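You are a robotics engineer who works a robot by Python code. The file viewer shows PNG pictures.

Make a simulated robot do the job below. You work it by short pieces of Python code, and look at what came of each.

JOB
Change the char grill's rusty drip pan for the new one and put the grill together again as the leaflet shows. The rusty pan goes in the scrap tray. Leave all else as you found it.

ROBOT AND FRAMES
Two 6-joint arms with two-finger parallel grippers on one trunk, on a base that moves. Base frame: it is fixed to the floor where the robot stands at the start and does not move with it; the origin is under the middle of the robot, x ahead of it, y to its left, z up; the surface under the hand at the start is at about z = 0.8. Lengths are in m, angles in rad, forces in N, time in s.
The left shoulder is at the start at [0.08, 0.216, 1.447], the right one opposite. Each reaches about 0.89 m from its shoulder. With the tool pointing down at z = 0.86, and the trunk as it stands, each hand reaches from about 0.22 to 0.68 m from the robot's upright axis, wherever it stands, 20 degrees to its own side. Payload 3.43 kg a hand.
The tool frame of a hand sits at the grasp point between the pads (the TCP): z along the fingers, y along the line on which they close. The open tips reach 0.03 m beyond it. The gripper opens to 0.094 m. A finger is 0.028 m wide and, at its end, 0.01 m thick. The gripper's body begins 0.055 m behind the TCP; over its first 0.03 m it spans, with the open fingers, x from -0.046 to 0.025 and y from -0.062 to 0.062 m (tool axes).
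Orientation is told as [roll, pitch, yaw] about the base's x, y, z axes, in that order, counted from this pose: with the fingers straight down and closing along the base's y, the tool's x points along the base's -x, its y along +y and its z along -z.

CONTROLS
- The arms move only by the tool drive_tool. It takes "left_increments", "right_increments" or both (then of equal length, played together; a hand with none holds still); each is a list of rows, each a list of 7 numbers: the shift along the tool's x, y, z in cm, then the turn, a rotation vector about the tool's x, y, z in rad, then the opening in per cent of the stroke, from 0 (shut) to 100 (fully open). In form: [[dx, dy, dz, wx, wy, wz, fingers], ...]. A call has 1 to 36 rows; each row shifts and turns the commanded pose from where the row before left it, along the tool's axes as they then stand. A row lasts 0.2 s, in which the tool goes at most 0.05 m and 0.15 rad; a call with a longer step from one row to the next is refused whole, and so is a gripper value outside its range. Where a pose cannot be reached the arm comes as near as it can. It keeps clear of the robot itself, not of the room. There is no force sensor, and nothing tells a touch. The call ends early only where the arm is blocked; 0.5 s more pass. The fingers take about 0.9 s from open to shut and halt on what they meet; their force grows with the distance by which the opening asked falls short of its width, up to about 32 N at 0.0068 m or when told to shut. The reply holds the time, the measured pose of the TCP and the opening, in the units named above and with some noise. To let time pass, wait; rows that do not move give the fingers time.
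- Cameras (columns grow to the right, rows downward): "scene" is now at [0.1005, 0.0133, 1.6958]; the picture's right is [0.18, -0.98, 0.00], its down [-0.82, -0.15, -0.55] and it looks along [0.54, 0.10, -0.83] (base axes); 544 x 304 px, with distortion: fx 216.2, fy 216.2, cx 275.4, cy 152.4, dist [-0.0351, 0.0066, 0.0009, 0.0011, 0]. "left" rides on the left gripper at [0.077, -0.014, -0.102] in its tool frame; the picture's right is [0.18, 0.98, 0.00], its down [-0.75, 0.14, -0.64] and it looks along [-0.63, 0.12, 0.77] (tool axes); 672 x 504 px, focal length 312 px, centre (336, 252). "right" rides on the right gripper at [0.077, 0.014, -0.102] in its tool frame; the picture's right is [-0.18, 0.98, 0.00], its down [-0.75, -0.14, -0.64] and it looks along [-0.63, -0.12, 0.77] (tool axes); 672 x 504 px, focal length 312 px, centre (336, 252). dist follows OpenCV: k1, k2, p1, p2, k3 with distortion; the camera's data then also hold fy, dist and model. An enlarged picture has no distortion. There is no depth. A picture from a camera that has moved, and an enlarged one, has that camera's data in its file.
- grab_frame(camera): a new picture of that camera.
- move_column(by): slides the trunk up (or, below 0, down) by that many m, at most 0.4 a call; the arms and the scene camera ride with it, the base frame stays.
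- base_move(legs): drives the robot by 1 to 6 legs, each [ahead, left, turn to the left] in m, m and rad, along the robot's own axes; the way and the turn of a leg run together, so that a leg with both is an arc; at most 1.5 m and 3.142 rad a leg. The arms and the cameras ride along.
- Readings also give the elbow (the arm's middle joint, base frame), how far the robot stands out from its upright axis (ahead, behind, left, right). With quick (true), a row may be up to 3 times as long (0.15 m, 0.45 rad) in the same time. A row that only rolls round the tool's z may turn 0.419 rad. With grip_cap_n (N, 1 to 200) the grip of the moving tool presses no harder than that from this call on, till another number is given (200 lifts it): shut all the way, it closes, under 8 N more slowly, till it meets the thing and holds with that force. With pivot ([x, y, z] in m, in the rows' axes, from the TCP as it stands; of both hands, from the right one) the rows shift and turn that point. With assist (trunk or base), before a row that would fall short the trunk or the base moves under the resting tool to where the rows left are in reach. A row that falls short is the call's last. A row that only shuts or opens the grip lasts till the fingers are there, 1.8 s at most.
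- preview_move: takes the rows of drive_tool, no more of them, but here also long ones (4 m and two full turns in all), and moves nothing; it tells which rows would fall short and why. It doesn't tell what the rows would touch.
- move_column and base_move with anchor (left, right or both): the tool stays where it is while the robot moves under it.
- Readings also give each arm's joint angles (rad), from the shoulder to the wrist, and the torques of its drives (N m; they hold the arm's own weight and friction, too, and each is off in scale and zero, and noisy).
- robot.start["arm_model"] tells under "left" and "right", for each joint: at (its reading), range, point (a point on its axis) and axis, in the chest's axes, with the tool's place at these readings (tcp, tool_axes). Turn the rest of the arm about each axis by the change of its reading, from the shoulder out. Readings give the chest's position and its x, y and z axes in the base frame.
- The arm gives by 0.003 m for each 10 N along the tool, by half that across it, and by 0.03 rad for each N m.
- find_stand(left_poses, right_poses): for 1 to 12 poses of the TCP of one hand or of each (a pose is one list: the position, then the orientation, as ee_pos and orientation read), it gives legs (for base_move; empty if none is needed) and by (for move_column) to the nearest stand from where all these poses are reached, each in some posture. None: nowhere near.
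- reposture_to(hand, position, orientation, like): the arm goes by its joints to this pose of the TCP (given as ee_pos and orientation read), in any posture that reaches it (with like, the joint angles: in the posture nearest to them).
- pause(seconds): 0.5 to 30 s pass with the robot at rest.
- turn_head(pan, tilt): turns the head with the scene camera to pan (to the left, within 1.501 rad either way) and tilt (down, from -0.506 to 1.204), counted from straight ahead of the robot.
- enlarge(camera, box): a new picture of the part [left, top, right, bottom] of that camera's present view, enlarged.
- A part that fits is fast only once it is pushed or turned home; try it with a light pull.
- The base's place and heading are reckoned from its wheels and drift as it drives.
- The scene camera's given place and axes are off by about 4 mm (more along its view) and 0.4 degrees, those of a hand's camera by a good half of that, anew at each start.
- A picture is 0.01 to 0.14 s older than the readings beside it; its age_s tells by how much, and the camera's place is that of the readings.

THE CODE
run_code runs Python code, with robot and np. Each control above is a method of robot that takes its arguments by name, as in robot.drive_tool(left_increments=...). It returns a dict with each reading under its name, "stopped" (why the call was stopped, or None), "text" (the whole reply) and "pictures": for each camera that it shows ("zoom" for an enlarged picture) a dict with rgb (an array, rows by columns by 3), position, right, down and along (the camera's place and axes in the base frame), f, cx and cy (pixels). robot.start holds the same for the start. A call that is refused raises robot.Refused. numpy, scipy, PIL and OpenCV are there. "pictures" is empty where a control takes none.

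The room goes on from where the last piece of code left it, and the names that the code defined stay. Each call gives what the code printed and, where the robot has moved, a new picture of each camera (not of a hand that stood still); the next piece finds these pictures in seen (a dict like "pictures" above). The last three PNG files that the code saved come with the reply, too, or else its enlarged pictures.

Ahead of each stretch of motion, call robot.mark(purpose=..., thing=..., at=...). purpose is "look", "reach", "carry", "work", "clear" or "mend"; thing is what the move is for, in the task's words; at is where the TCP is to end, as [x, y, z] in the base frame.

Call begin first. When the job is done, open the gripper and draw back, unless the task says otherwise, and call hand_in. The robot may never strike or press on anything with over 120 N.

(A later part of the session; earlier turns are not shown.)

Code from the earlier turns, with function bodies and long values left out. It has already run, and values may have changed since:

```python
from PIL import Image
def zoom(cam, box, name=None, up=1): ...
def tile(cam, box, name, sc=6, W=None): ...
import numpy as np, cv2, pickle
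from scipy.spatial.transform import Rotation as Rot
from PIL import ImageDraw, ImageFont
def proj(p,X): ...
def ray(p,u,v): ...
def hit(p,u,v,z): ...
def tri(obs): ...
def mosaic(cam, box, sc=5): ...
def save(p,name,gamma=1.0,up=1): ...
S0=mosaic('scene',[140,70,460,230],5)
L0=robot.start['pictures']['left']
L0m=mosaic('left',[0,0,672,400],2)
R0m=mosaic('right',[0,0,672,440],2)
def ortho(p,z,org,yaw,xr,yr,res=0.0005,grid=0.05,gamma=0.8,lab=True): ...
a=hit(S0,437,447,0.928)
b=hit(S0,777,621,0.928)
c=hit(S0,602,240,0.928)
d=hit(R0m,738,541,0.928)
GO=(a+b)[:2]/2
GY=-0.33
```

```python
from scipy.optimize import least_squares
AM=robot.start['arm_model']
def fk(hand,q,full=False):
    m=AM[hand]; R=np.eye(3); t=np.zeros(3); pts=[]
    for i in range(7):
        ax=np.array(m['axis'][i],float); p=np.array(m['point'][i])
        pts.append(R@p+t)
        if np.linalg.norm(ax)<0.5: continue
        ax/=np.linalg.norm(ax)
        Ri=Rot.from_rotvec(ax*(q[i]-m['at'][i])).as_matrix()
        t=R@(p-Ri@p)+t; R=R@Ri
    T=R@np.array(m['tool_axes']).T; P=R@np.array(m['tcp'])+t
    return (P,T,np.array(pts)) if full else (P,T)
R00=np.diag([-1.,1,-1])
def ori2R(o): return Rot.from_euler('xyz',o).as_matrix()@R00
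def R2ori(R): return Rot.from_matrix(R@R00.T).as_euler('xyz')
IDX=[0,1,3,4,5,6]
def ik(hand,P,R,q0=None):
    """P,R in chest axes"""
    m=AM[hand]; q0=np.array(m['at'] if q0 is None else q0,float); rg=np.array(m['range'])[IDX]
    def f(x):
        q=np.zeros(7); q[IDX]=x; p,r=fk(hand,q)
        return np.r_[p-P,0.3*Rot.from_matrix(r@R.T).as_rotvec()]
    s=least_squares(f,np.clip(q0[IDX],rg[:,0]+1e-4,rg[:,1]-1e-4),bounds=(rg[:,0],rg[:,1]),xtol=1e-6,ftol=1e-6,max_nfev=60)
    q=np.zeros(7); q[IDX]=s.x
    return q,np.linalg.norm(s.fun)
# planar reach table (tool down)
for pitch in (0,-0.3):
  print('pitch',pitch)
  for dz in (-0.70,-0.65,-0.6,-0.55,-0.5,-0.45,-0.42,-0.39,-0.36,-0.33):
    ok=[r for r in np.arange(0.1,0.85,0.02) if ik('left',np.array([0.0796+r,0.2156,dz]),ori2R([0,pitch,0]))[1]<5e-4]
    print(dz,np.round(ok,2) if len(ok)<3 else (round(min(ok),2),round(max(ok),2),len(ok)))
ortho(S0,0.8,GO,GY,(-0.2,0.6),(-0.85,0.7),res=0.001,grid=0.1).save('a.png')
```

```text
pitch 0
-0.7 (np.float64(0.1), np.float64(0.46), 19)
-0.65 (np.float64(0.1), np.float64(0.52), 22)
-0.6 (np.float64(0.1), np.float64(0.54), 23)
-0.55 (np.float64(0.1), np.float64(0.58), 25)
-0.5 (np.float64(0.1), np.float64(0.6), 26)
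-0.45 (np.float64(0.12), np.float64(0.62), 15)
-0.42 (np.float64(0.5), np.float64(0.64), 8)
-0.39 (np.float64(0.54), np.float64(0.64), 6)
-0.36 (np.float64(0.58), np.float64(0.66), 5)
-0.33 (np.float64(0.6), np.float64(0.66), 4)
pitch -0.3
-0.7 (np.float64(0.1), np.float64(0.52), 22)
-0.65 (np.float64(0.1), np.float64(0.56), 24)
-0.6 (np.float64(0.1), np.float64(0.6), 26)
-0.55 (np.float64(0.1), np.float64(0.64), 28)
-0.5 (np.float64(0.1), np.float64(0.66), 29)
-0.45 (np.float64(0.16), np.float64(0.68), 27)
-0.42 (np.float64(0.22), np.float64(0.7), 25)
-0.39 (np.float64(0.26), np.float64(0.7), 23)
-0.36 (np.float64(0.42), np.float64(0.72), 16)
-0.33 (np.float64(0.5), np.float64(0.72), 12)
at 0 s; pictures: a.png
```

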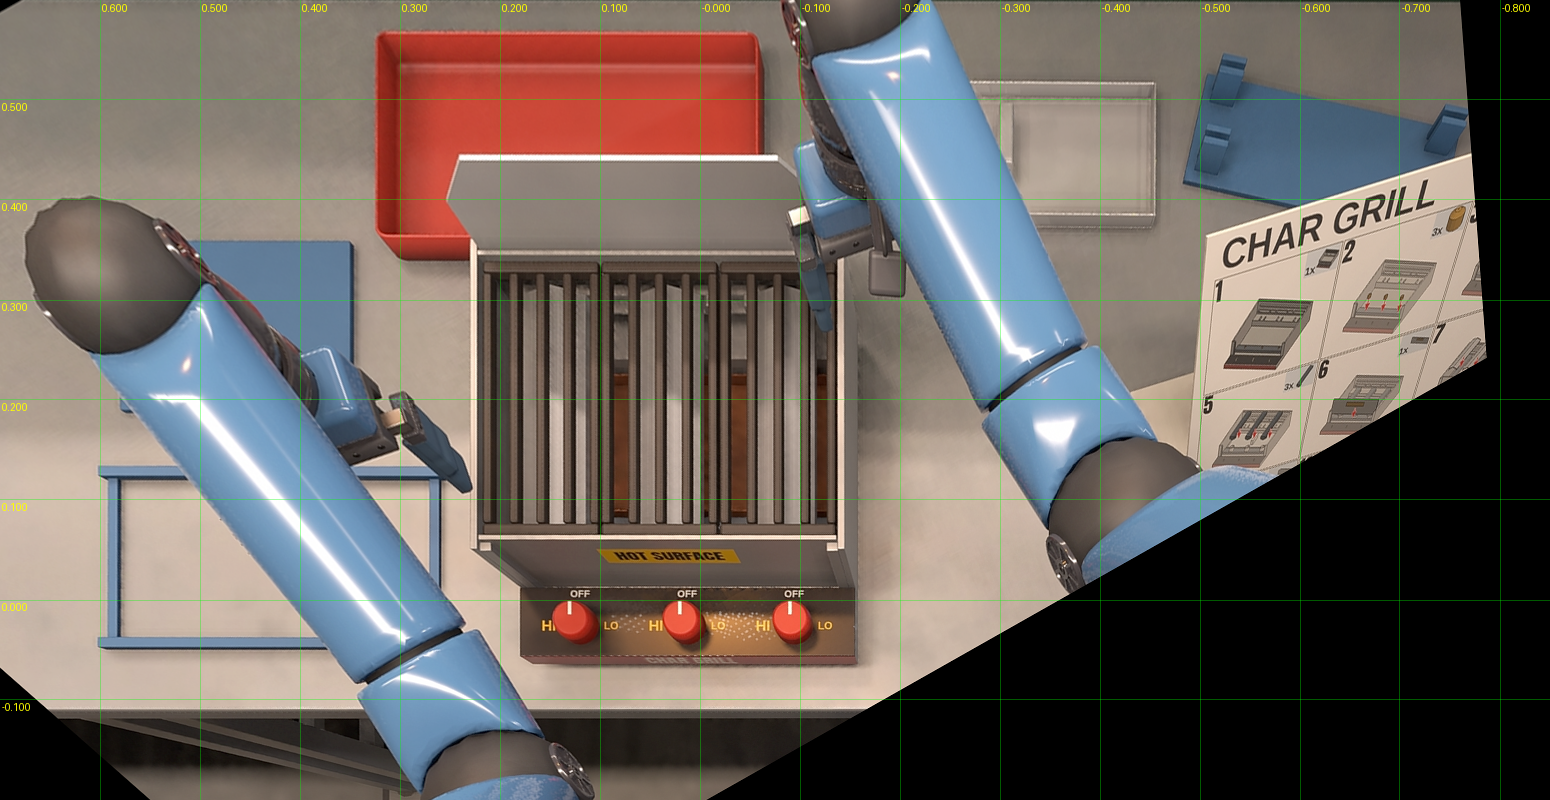

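```python
def g2b(u,v,z): 
    c,s=np.cos(GY),np.sin(GY); return np.array([GO[0]+c*u-s*v,GO[1]+s*u+c*v,z])
def b2g(P):
    c,s=np.cos(GY),np.sin(GY); d=np.array(P[:2])-GO; return np.array([c*d[0]+s*d[1],-s*d[0]+c*d[1],P[2]])
def pose(u,v,z,pitch=0,yaw=0): return list(map(float,g2b(u,v,z)))+[0,pitch,GY+yaw]
for nm,kw in {
 'tray L':dict(left_poses=[pose(0.44,0.125,0.87)]),
 'pan R':dict(right_poses=[pose(0.44,-0.31,0.85)]),
 'both':dict(left_poses=[pose(0.44,0.125,0.87),pose(0.1,0,0.87),pose(0.045,0.5,0.84)],right_poses=[pose(0.44,-0.31,0.85),pose(0.1,0,0.87)]),
 'far':dict(left_poses=[pose(0.55,0.125,0.87)]),
 'far2':dict(left_poses=[pose(0.65,0.125,0.87)]),
 }.items():
    r=robot.find_stand(**kw); print(nm,r['text'])
    if r.get('legs'): print({k:r[k] for k in r if k in('legs','by')})
save(mosaic('scene',[60,150,400,304],4),'a.png',0.6)
```

```text
tray L legs: [[0.225, 0.15, 0.0], [0.0, 0.0, -0.524]]
by: -0.2
{'legs': [[0.225, 0.15, 0.0], [0.0, 0.0, -0.524]], 'by': -0.2}
pan R legs: [[0.15, 0.0, 0.0], [0.0, 0.0, 0.262]]
by: -0.2
{'legs': [[0.15, 0.0, 0.0], [0.0, 0.0, 0.262]], 'by': -0.2}
both legs: None
by: None
far legs: None
by: None
far2 legs: None
by: None
at 0 s; pictures: scene, a.png
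```

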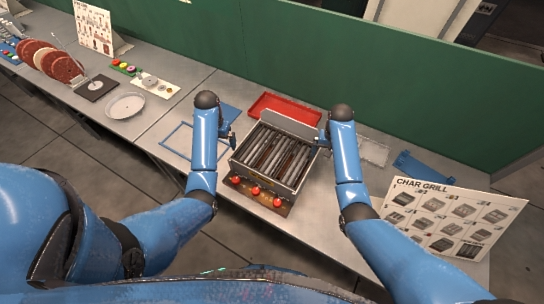

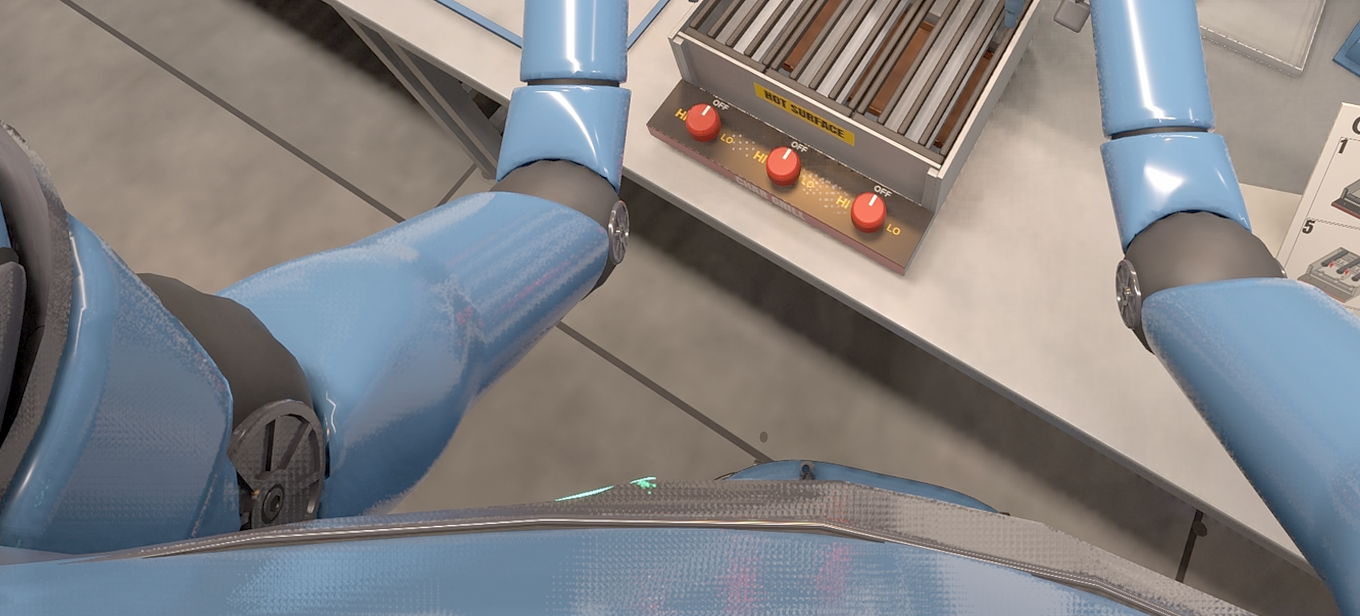

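```python
def stand(**kw):
    r=robot.find_stand(**kw)
    if r.get('legs') is None: return None
    x,y,h=0.0018,-0.0011,0
    for a,l,t in r['legs']:
        x+=a*np.cos(h)-l*np.sin(h); y+=a*np.sin(h)+l*np.cos(h); h+=t
    return np.round(b2g([x,y,0])[:2],3),round(h-GY,3),r['by']
for u in (0.40,0.44,0.47,0.5,0.53,0.56):
    print(u,stand(left_poses=[pose(u,0.125,0.87)]),stand(right_poses=[pose(u,-0.31,0.85)]), stand(right_poses=[pose(u,-0.31,1.1)]))
for y in (0.9,1.1,1.3,1.6):
    print(y, stand(left_poses=[[-0.2,y,0.87,0,0,1.5]]))
```

```text
0.4 (array([-0.264, -0.01 ]), -0.717, -0.1) (array([-0.262, -0.247]), 0.33, -0.2) (array([-0.357, -0.201]), 0.592, 0.0)
0.44 (array([-0.24 , -0.081]), -0.194, -0.2) (array([-0.262, -0.247]), 0.592, -0.2) (array([-0.286, -0.176]), 0.33, 0.0)
0.47 (array([-0.24 , -0.081]), -0.194, -0.2) (array([-0.262, -0.247]), 0.592, -0.2) (array([-0.309, -0.342]), 0.854, 0.0)
0.5 (array([-0.264, -0.01 ]), -0.717, -0.2) (array([-0.262, -0.247]), 0.592, -0.2) (array([-0.262, -0.247]), 0.592, 0.0)
0.53 (array([-0.264, -0.01 ]), -0.717, -0.2) (array([-0.262, -0.247]), 0.592, -0.3) (array([-0.262, -0.247]), 0.592, 0.0)
0.56 None (array([-0.262, -0.247]), 0.592, -0.3) (array([-0.262, -0.247]), 0.592, -0.1)
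0.9 (array([-0.619, -0.132]), 0.33, -0.1)
1.1 (array([-0.692,  0.081]), 0.33, -0.1)
1.3 (array([-0.835,  0.27 ]), 0.33, -0.1)
1.6 (array([-0.933,  0.554]), 0.33, -0.1)
at 0 s; pictures: scene
```

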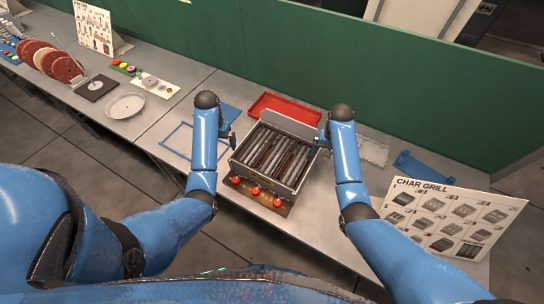

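```python
from scipy.spatial.transform import Slerp
def hitplane(p,u,v,P0,n):
    d=ray(p,u,v); return p['position']+d*((P0-p['position'])@n)/(d@n)
def UH(): return np.array([np.cos(GY),np.sin(GY),0])
def VH(): return np.array([-np.sin(GY),np.cos(GY),0])
print('guard top',b2g(hitplane(S0,632,191,g2b(0.258,0,0),UH())))
for z in (0.95,1.0,1.05,1.1): print('leaflet corner',z,hit(S0,1279,529,z))
for r in (0.2,0.25,0.3,0.35,0.4,0.45,0.5):
    print(r,max(dz for dz in np.arange(-0.5,-0.38,0.005) if ik('left',np.array([0.0796+r,0.2156,dz]),ori2R([0,0,0]))[1]<3e-4))
ST=dict(robot.start)
CMD={h:[np.array(ST[h+'_ee_pos']),ori2R([0,0,0]),100.0] for h in('left','right')}
def upd(r):
    global ST
    ST={**ST,**r}; return r
def mkrows(hand,path):
    """path: list of (P,R,open) one per row"""
    P,R,_=CMD[hand]; rows=[]
    for P1,R1,o in path:
        d=R.T@(P1-P)*100; w=Rot.from_matrix(R.T@R1).as_rotvec()
        rows.append([*map(float,d),*map(float,w),float(np.clip(o,0,100))]); P,R=P1,R1
    return rows
def plan(hand,wps,vmax=0.045,wmax=0.13,blend=0.03,acc=0.018,vend=0.006,start=None):
    """wps: list of dict(P,R,o,v,b): corner-rounded path, eased speed. v = max step on the leg that ends there"""
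    P0,R0,o0=start or CMD[hand]
    Ps=[np.array(P0)];Rs=[R0];os_=[o0];vs=[];bs=[0]
    for w in wps:
        Ps.append(np.array(w.get('P',Ps[-1]),float));Rs.append(w.get('R',Rs[-1]));os_.append(w.get('o',os_[-1]));vs.append(w.get('v',vmax));bs.append(w.get('b',blend))
    n=len(wps)
    ang=[Rot.from_matrix(Rs[i].T@Rs[i+1]).magnitude() for i in range(n)]
    Ls=[max(np.linalg.norm(Ps[i+1]-Ps[i]),ang[i]*vmax/wmax,1e-5) for i in range(n)]
    S=np.r_[0,np.cumsum(Ls)]; Pa=np.array(Ps)
    lin=lambda s: np.array([np.interp(s,S,Pa[:,k]) for k in range(3)])
    def pos(s):
        for i in range(1,n):
            b=min(bs[i],Ls[i-1]*0.5,Ls[i]*0.5)
            if b>1e-6 and abs(s-S[i])<b:
                t=(s-S[i]+b)/(2*b); return (1-t)**2*lin(S[i]-b)+2*t*(1-t)*Pa[i]+t*t*lin(S[i]+b)
        return lin(s)
    sl=Slerp(S,Rot.from_matrix(np.array(Rs)))
    ss=np.linspace(0,S[-1],600); ds=ss[1]
    vv=np.array([vs[min(n-1,np.searchsorted(S,s,side='right')-1)] for s in ss],float)
    vv[0]=min(vv[0],0.010); vv[-1]=min(vv[-1],vend)
    for i in range(1,600): vv[i]=min(vv[i],np.sqrt(vv[i-1]**2+2*acc*ds))
    for i in range(598,-1,-1): vv[i]=min(vv[i],np.sqrt(vv[i+1]**2+2*acc*ds))
    T=np.r_[0,np.cumsum(ds*2/(vv[1:]+vv[:-1]))]; N=max(1,int(np.ceil(T[-1])))
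    sr=np.clip(np.interp(np.arange(1,N+1)*T[-1]/N,T,ss),0,S[-1])
    return [(pos(s),sl(s).as_matrix(),float(np.interp(s,S,os_))) for s in sr]
def chest_of(P,R,st=None,dz=0):
    st=st or ST; A=np.array(st['chest axes']).T; c=np.array(st['chest position'])+[0,0,dz]
    return A.T@(P-c),A.T@R
def meas(hand): return np.array(ST[hand+'_ee_pos']),ori2R(ST[hand+'_orientation'])
def report(hands=('left','right')):
    for h in hands:
        P,R=meas(h); e=Rot.from_matrix(R@CMD[h][1].T).as_rotvec()
        print(h,'g',b2g(P),'err mm(u,v,z)',np.round((b2g(P)-b2g(CMD[h][0]))*1000,1),'rot err',np.round([e@VH(),e@UH(),e[2]],4),'w',ST[h+'_width'])
    print('t',ST['time_s'],'chest z',ST['chest position'][2],'stopped',ST['stopped'])
def run(left=None,right=None,preview=False,quiet=False,**kw):
    paths={h:p for h,p in(('left',left),('right',right)) if p}
    N=max(len(p) for p in paths.values())
    for h in paths: paths[h]=list(paths[h])+[paths[h][-1]]*(N-len(paths[h]))
    if preview:
        r=robot.preview_move(**{h+'_increments':mkrows(h,p) for h,p in paths.items()}); print(N,'rows:',r['text']); return r
    for i in range(0,N,36):
        r=upd(robot.drive_tool(**{h+'_increments':mkrows(h,p[i:i+36]) for h,p in paths.items()},**kw))
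        for h,p in paths.items(): CMD[h]=list(p[i:i+36][-1])
        if r['stopped']:
            print('STOPPED',r['text']); break
    if not quiet: report(paths.keys())
    return r
```

```text
guard top [0.258  0.1195 1.0182]
leaflet corner 0.95 [ 0.5663 -0.3726  0.95  ]
leaflet corner 1.0 [ 0.5351 -0.3467  1.    ]
leaflet corner 1.05 [ 0.5038 -0.3208  1.05  ]
leaflet corner 1.1 [ 0.4726 -0.2949  1.1   ]
0.2 -0.45499999999999996
0.25 -0.46499999999999997
0.3 -0.47
0.35 -0.46499999999999997
0.4 -0.45499999999999996
0.45 -0.43999999999999995
0.5 -0.4149999999999999
at 0 s; pictures: none, as the robot has not moved
```

```python
robot.mark(purpose='reach',thing='char grill',at=list(map(float,g2b(0.13,0.27,1.02))))
z0=ST['chest position'][2]
upd(robot.move_column(by=0.055)); dz=ST['chest position'][2]-z0; print(dz,ST['left_ee_pos'],ST['right_ee_pos'])
for h in CMD: CMD[h][0]=CMD[h][0]+[0,0,dz]
pl=plan('left',[dict(P=[0.40,0.27,1.02],o=63)]); pr=plan('right',[dict(P=[0.41,-0.22,1.02],o=63)])
run(pl,pr,preview=True)
```

```text
0.054400000000000004 [0.5556, 0.3132, 1.0771] [0.5996, -0.1037, 1.0546]
7 rows: every row is in reach
at 1 s; pictures: scene, right, left
```

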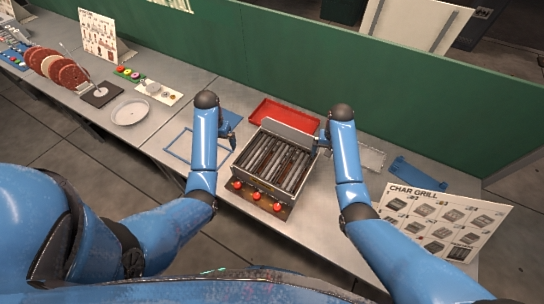

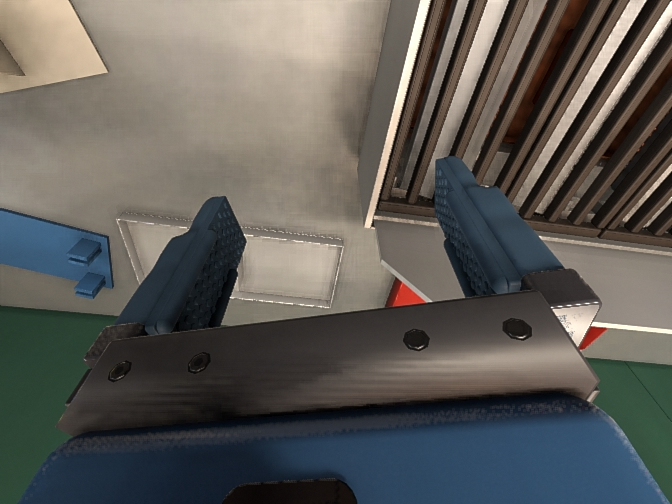

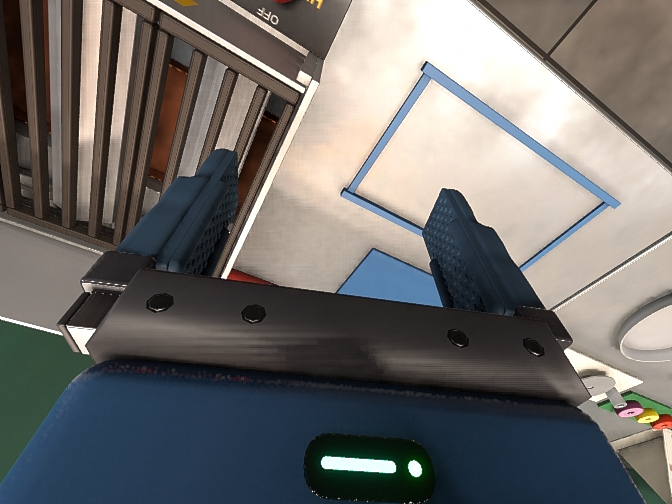

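```python
S1=mosaic('scene',[140,70,530,280],5); L1m=mosaic('left',[0,0,672,400],2); R1m=mosaic('right',[0,0,672,440],2)
run(pl,pr)
S2=mosaic('scene',[140,70,530,280],5); L2m=mosaic('left',[0,0,672,400],2); R2m=mosaic('right',[0,0,672,440],2)
save(S2,'a.png',0.8); save(L2m,'b.png',0.8); save(R2m,'c.png',0.8)
print(ST['text'])
```

```text
left g [-0.1166  0.0894  1.0198] err mm(u,v,z) [-1.6 -0.2 -0.2] rot err [0.    0.    0.001] w 0.0591
right g [ 0.0567 -0.3715  1.0204] err mm(u,v,z) [ 3.5 -0.8  0.4] rot err [ 0.0047 -0.0016  0.001 ] w 0.064
t 3.4 chest z 1.5004 stopped None
time_s: 3.4
left_ee_pos: [0.3984, 0.2703, 1.0198]
left_orientation: [0.0, 0.0, 0.001]
left_width: 0.0591
left_joint angles: [0.168, -0.056, 0.0, 2.025, -0.002, -1.969, -0.169]
left_joint torques: [0.61, 7.66, 2.21, 5.68, -0.14, 0.02, -0.03]
left_elbow: [0.0961, 0.2187, 1.1347]
right_ee_pos: [0.413, -0.2219, 1.0204]
right_orientation: [0.0, 0.005, 0.001]
right_width: 0.064
right_joint angles: [0.017, -0.031, 0.0, 1.998, -0.002, -1.97, -0.019]
right_joint torques: [0.25, 10.01, 1.05, 5.38, 0.09, -0.06, -0.07]
right_elbow: [0.105, -0.2138, 1.1384]
left joints allow a turn about the tool's z of: [2.793, -3.142]
right joints allow a turn about the tool's z of: [2.967, -2.967]
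trunk travel left (down, up): [-0.833, 0.007]
robot x, y, heading: [0.0018, -0.0011, -0.0]
stands out: [0.459, 0.332, 0.318, 0.307]
chest position: [-0.0004, -0.0001, 1.5004]
chest axes: [[1.0, 0.0, -0.0001], [0.0, 1.0, 0.0001], [0.0001, -0.0001, 1.0]]
head pan, tilt: [0.185, 0.984]
at 3 s; pictures: scene, right, left, a.png, b.png, c.png
```

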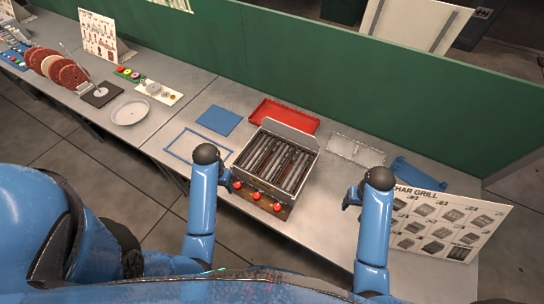

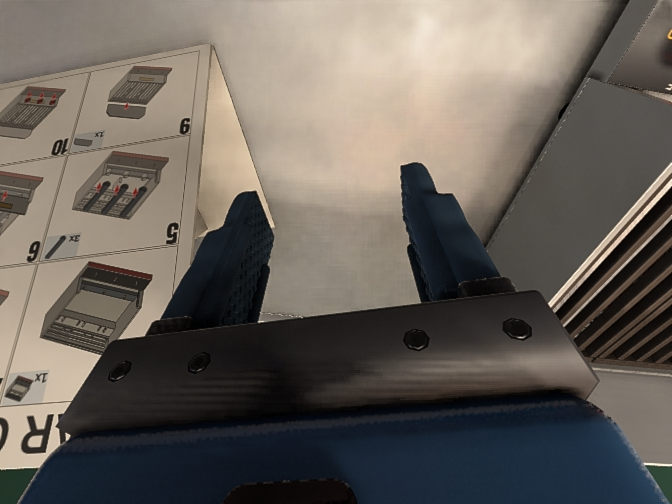

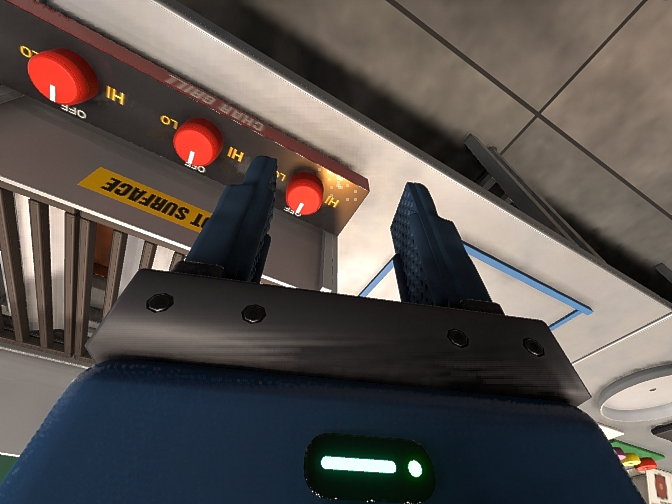

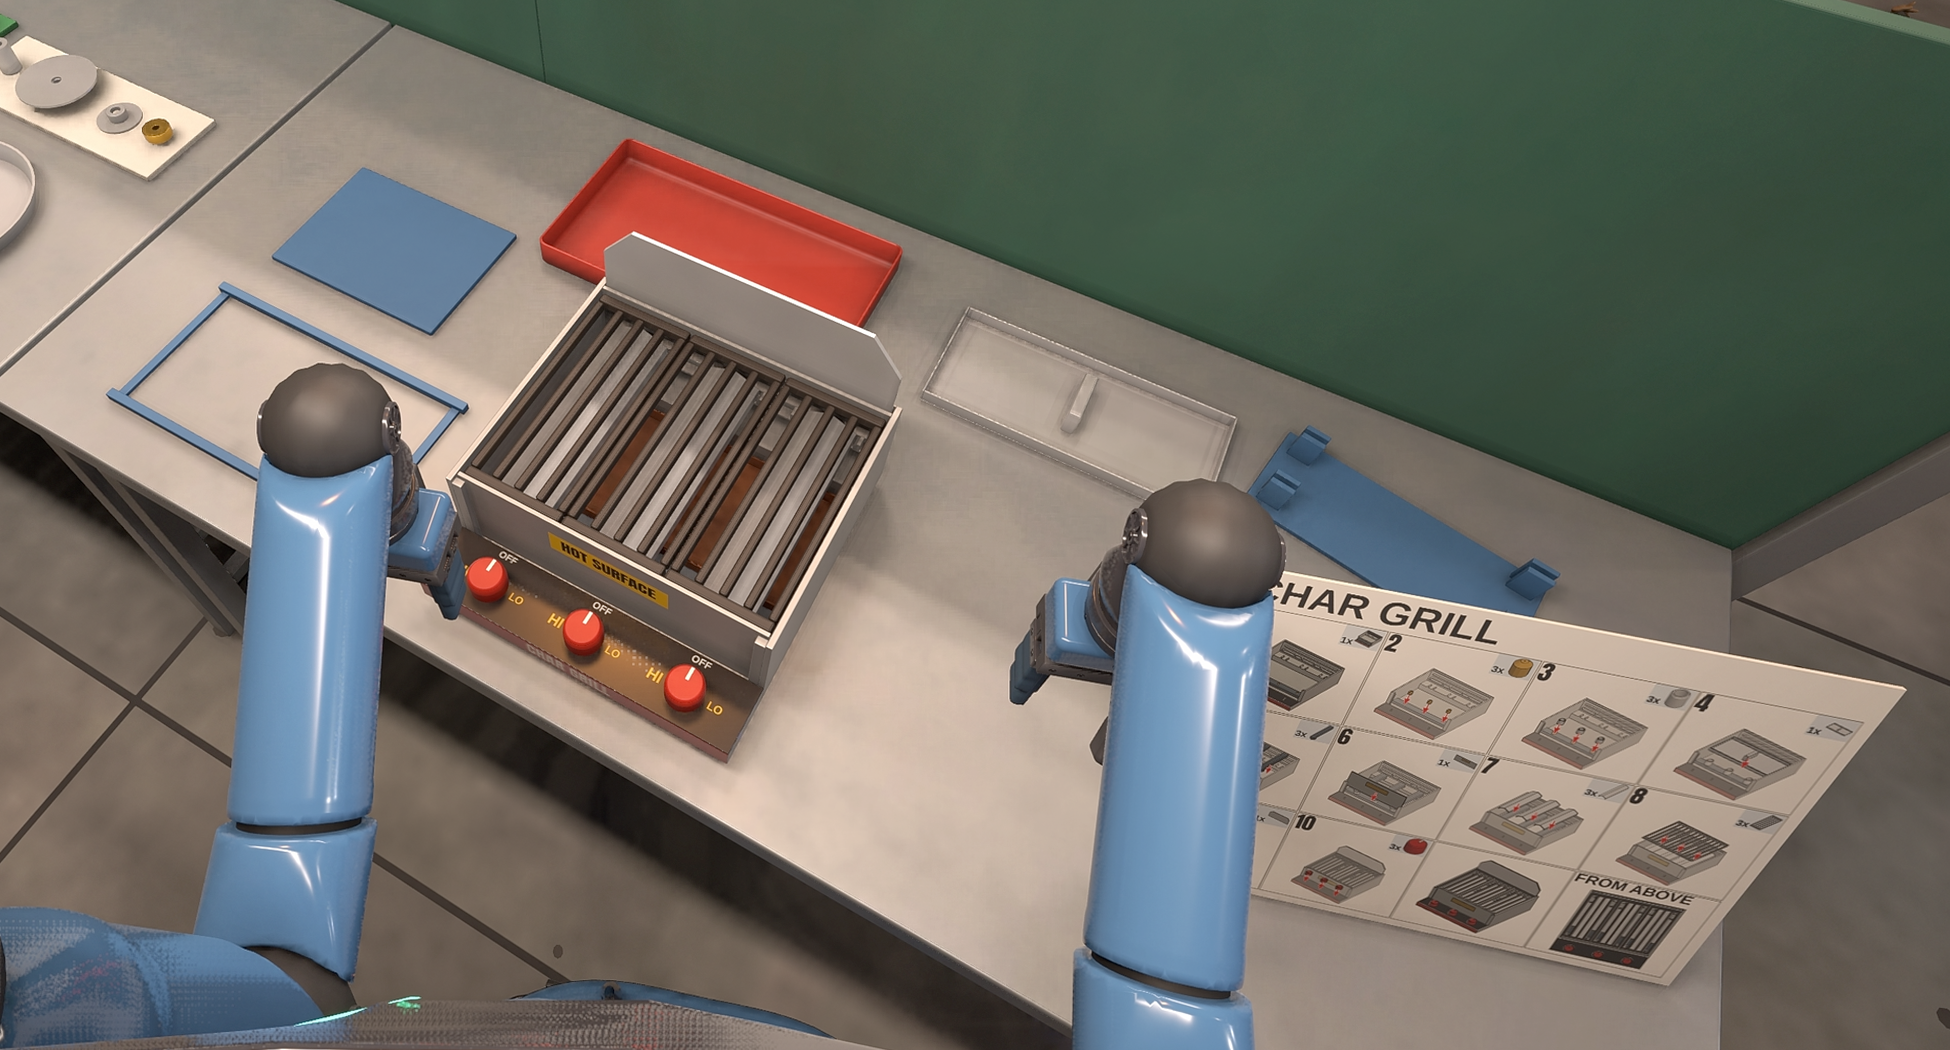

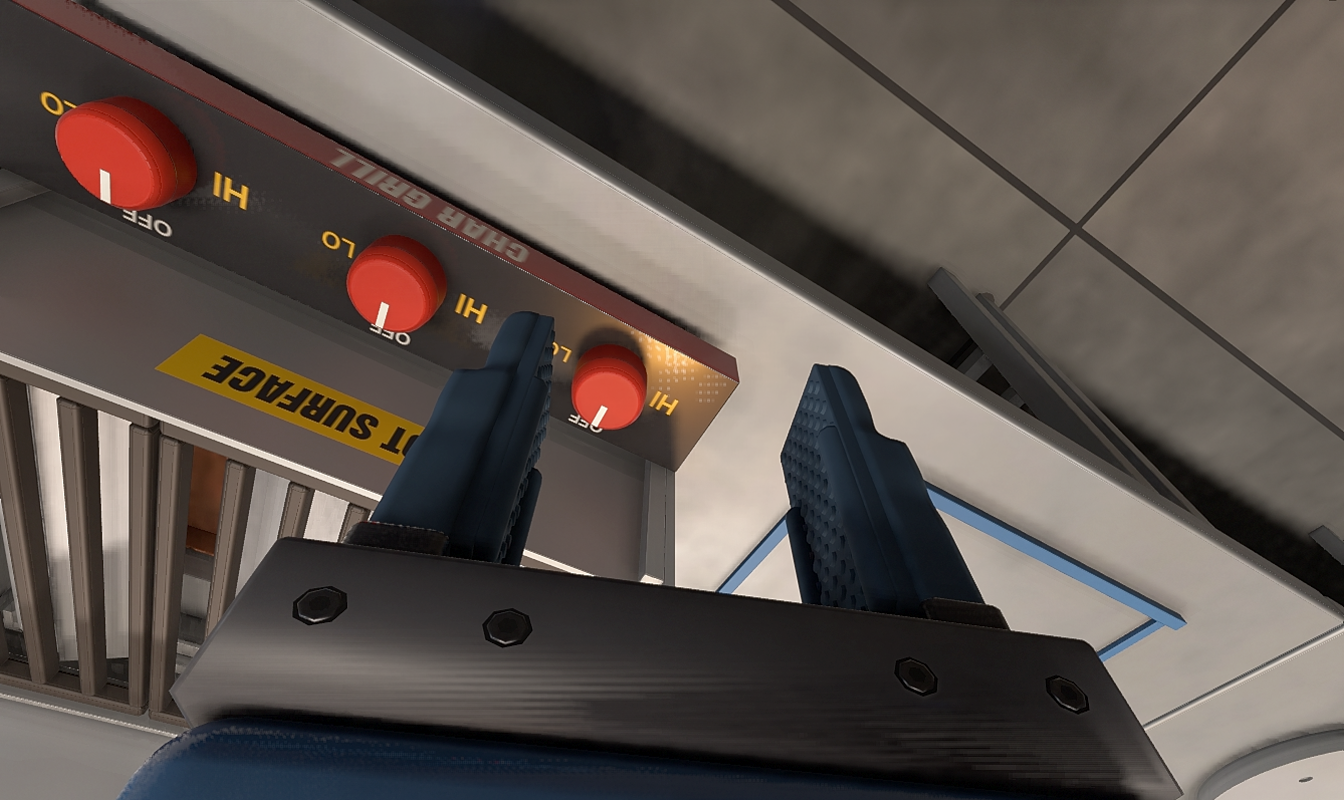

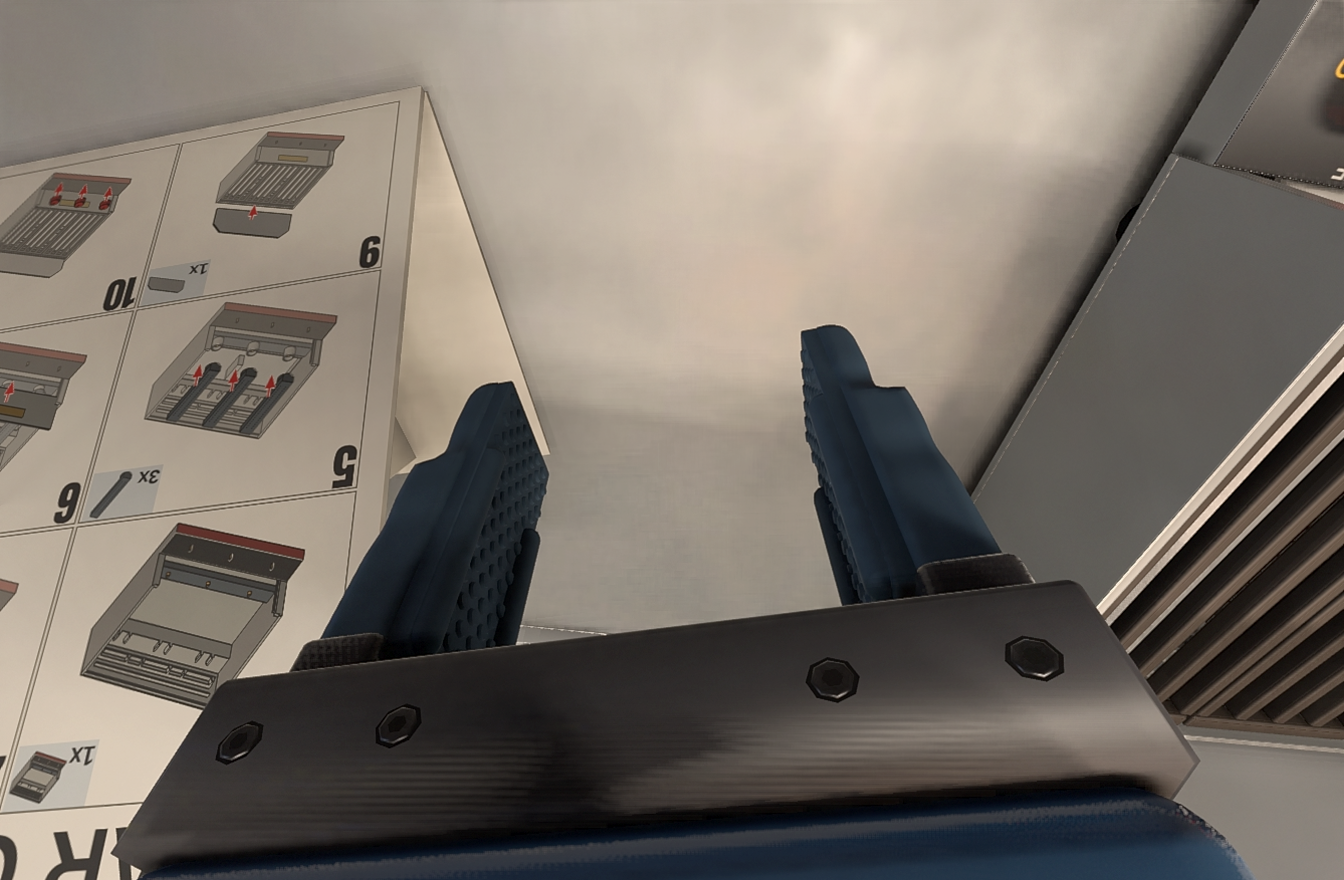

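```python
p=zoom('right',[30,255,165,360]); save(p['rgb'][::-1,::-1].copy(),'a.png',0.7,1.6)
p=zoom('right',[40,140,180,265]); save(p['rgb'][::-1,::-1].copy(),'b.png',0.7,1.6)
p=zoom('scene',[440,200,512,250]); save(p,'c.png',0.7,2.4)
r=robot.grab_frame(camera='right'); print(r['text'])
```

```text
taken
at 3 s; pictures: a.png, b.png, c.png
```

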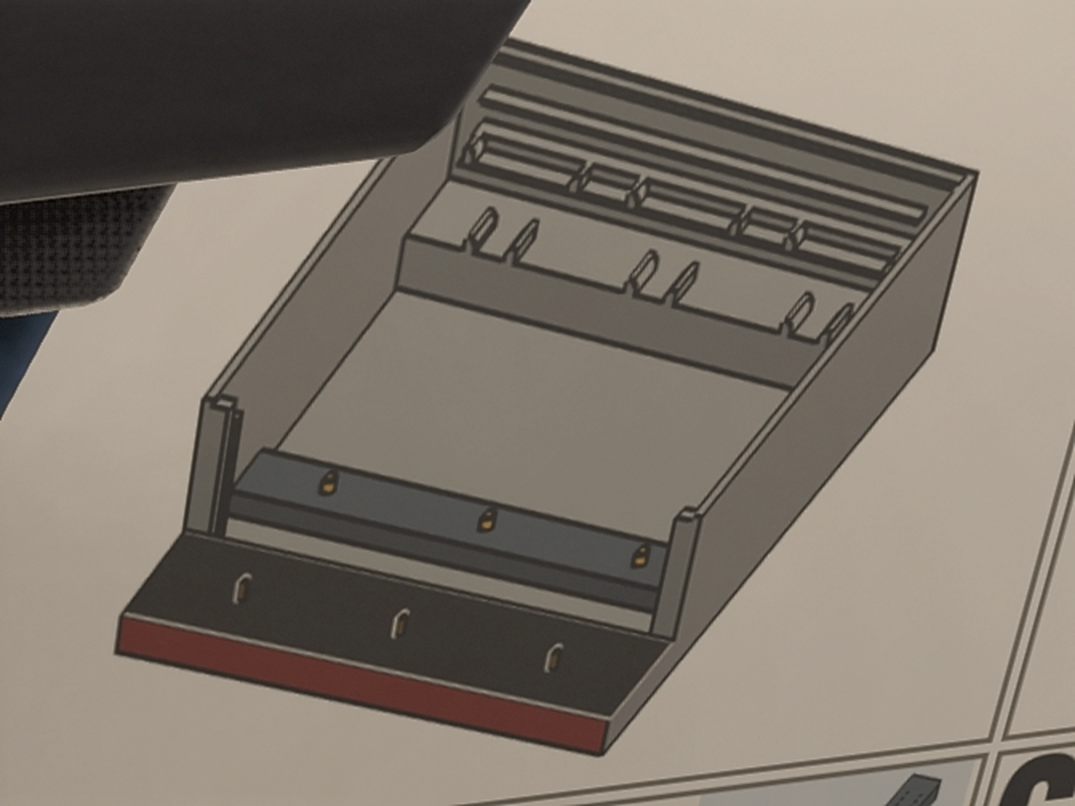

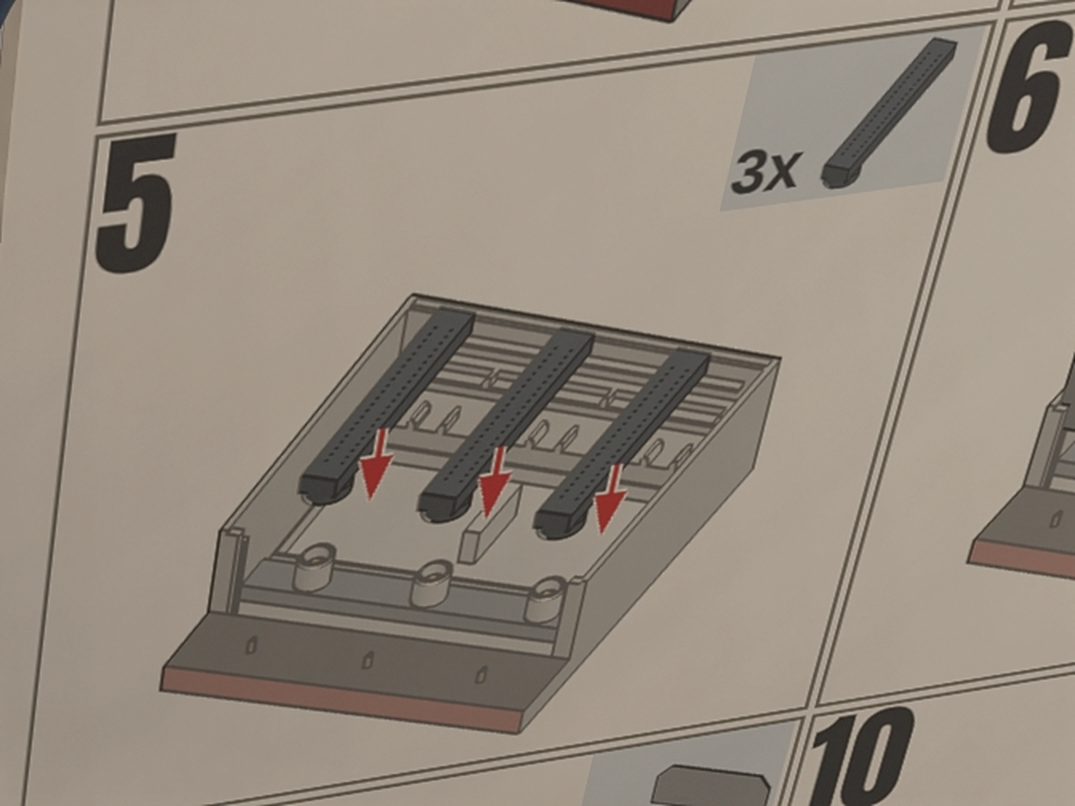

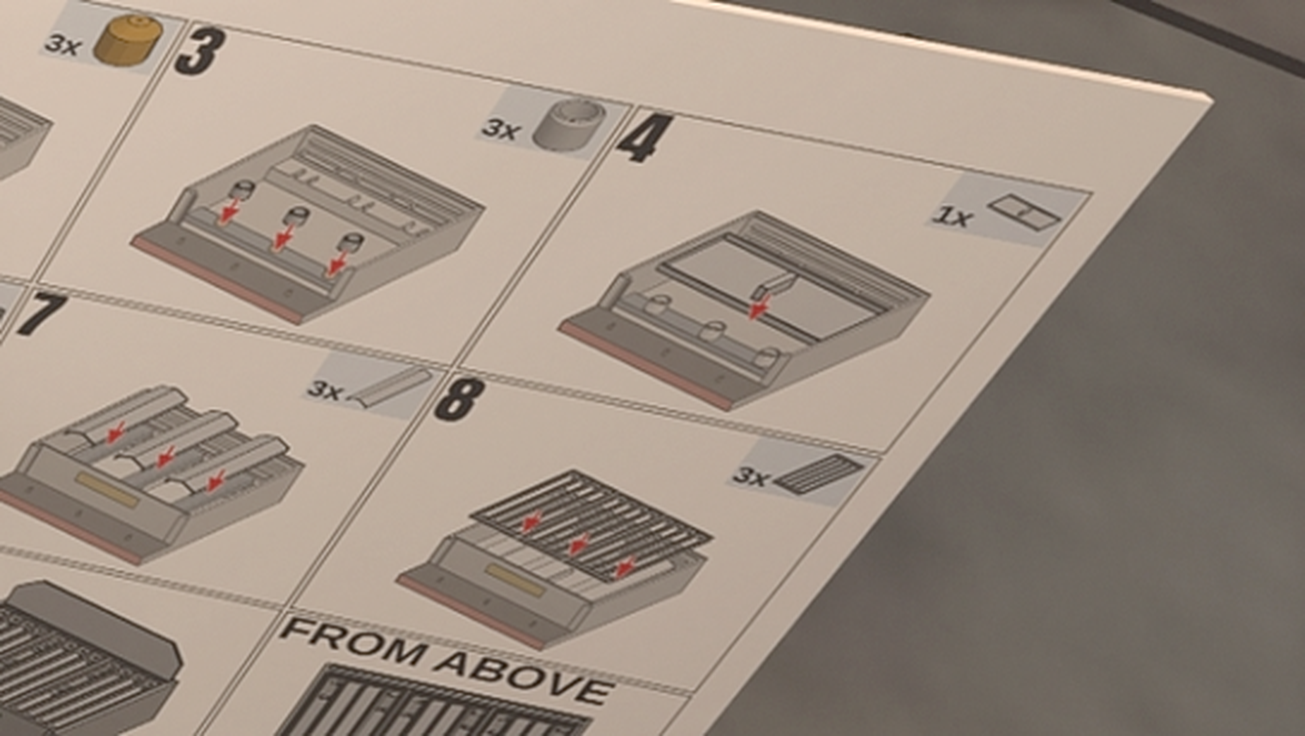

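```python
def odo(st=None): return np.array((st or ST)['robot x, y, heading'])
o0=odo(); tgt=g2b(-0.278,0.02,0)[:2]; th=GY-o0[2]
V=np.array([[np.sin(th)/th,-(1-np.cos(th))/th],[(1-np.cos(th))/th,np.sin(th)/th]])
al=np.linalg.solve(V,tgt-o0[:2]); print(al,th)
upd(robot.base_move(legs=[[float(al[0]),float(al[1]),float(th)]]))
o1=odo(); print(ST['text']); print(b2g([*o1[:2],0]),o1[2]-GY)
Rz=Rot.from_euler('z',o1[2]-o0[2]).as_matrix()
for h in CMD:
    CMD[h][0]=Rz@(CMD[h][0]-[*o0[:2],0])+[*o1[:2],0]; CMD[h][1]=Rz@CMD[h][1]
report()
```

```text
[0.1768 0.2922] -0.33
time_s: 5.8
left_ee_pos: [0.6853, 0.3844, 1.0219]
left_orientation: [0.003, -0.001, -0.33]
left_width: 0.0591
left_joint angles: [0.168, -0.056, 0.0, 2.025, -0.002, -1.969, -0.169]
left_joint torques: [0.41, 6.99, 2.23, 6.12, -0.22, 0.2, -0.02]
left_elbow: [0.3852, 0.4348, 1.1391]
right_ee_pos: [0.5394, -0.0849, 1.0218]
right_orientation: [0.001, 0.002, -0.327]
right_width: 0.0591
right_joint angles: [0.017, -0.031, 0.0, 2.0, -0.002, -1.972, -0.019]
right_joint torques: [0.65, 9.42, 0.9, 5.43, 0.16, -0.05, -0.16]
right_elbow: [0.2526, 0.0192, 1.1356]
trunk travel left (down, up): [-0.832, 0.008]
robot x, y, heading: [0.2253, 0.2573, -0.33]
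stands out: [0.457, 0.406, 0.32, 0.383]
chest position: [0.2196, 0.2572, 1.501]
chest axes: [[0.9459, -0.3243, 0.0014], [0.3243, 0.9459, 0.0018], [-0.0019, -0.0013, 1.0]]
head pan, tilt: [0.185, 0.984]
[-0.2761  0.0211  0.    ] 0.0
left g [0.1179 0.2904 1.0219] err mm(u,v,z) [-4.2 -1.8  1.9] rot err [-0.001  0.003  0.   ] w 0.0591
right g [ 0.1319 -0.2009  1.0218] err mm(u,v,z) [-0.2 -3.1  1.8] rot err [0.002 0.001 0.003] w 0.0591
t 5.8 chest z 1.501 stopped None
at 6 s; pictures: scene, right, left
```

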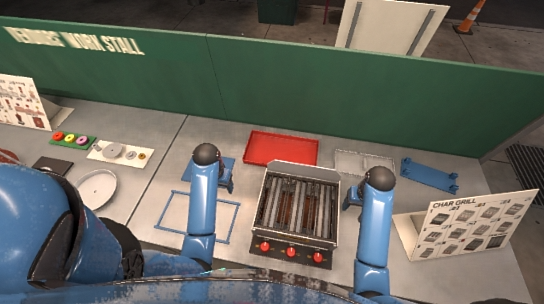

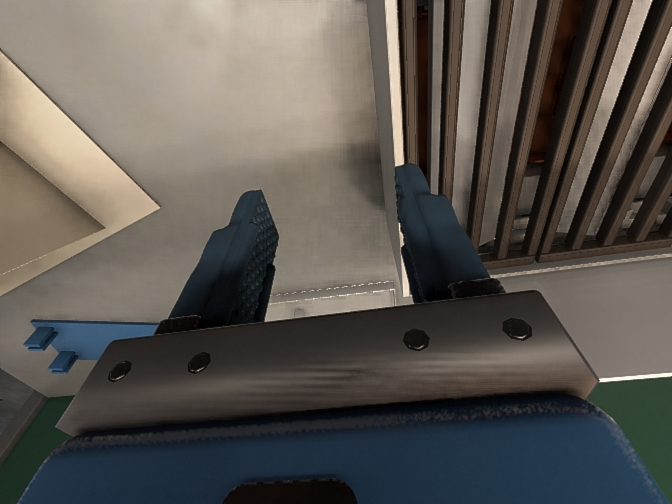

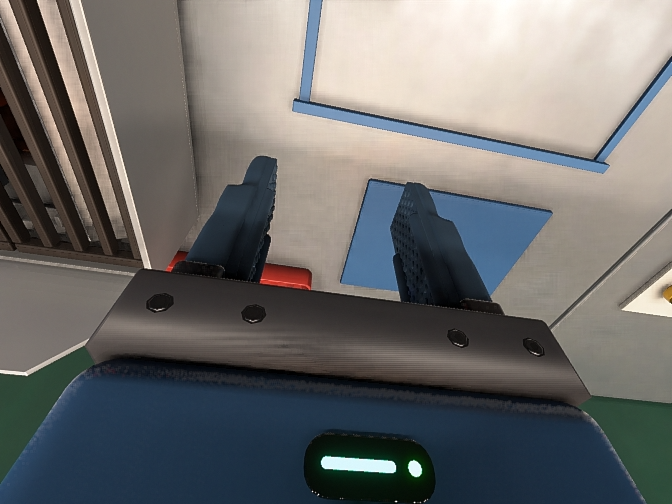

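```python
S3=mosaic('scene',[150,120,470,285],5); L3m=mosaic('left',[0,0,672,400],2); R3m=mosaic('right',[0,0,672,440],2)
save(S3,'a.png',0.7); 
print(S3['position'],L3m['position'],R3m['position'])
ortho(S3,0.928,GO,GY,(-0.05,0.32),(-0.22,0.22),res=0.0004,grid=0.05,gamma=0.7).save('b.png')
ortho(R3m,0.928,GO,GY,(-0.05,0.32),(-0.22,0.22),res=0.0004,grid=0.05,gamma=0.7).save('c.png')
```

```text
[0.3184 0.2367 1.7492] [0.6093 0.3946 1.1235] [ 0.4719 -0.0462  1.1228]
at 6 s; pictures: a.png, b.png, c.png
```

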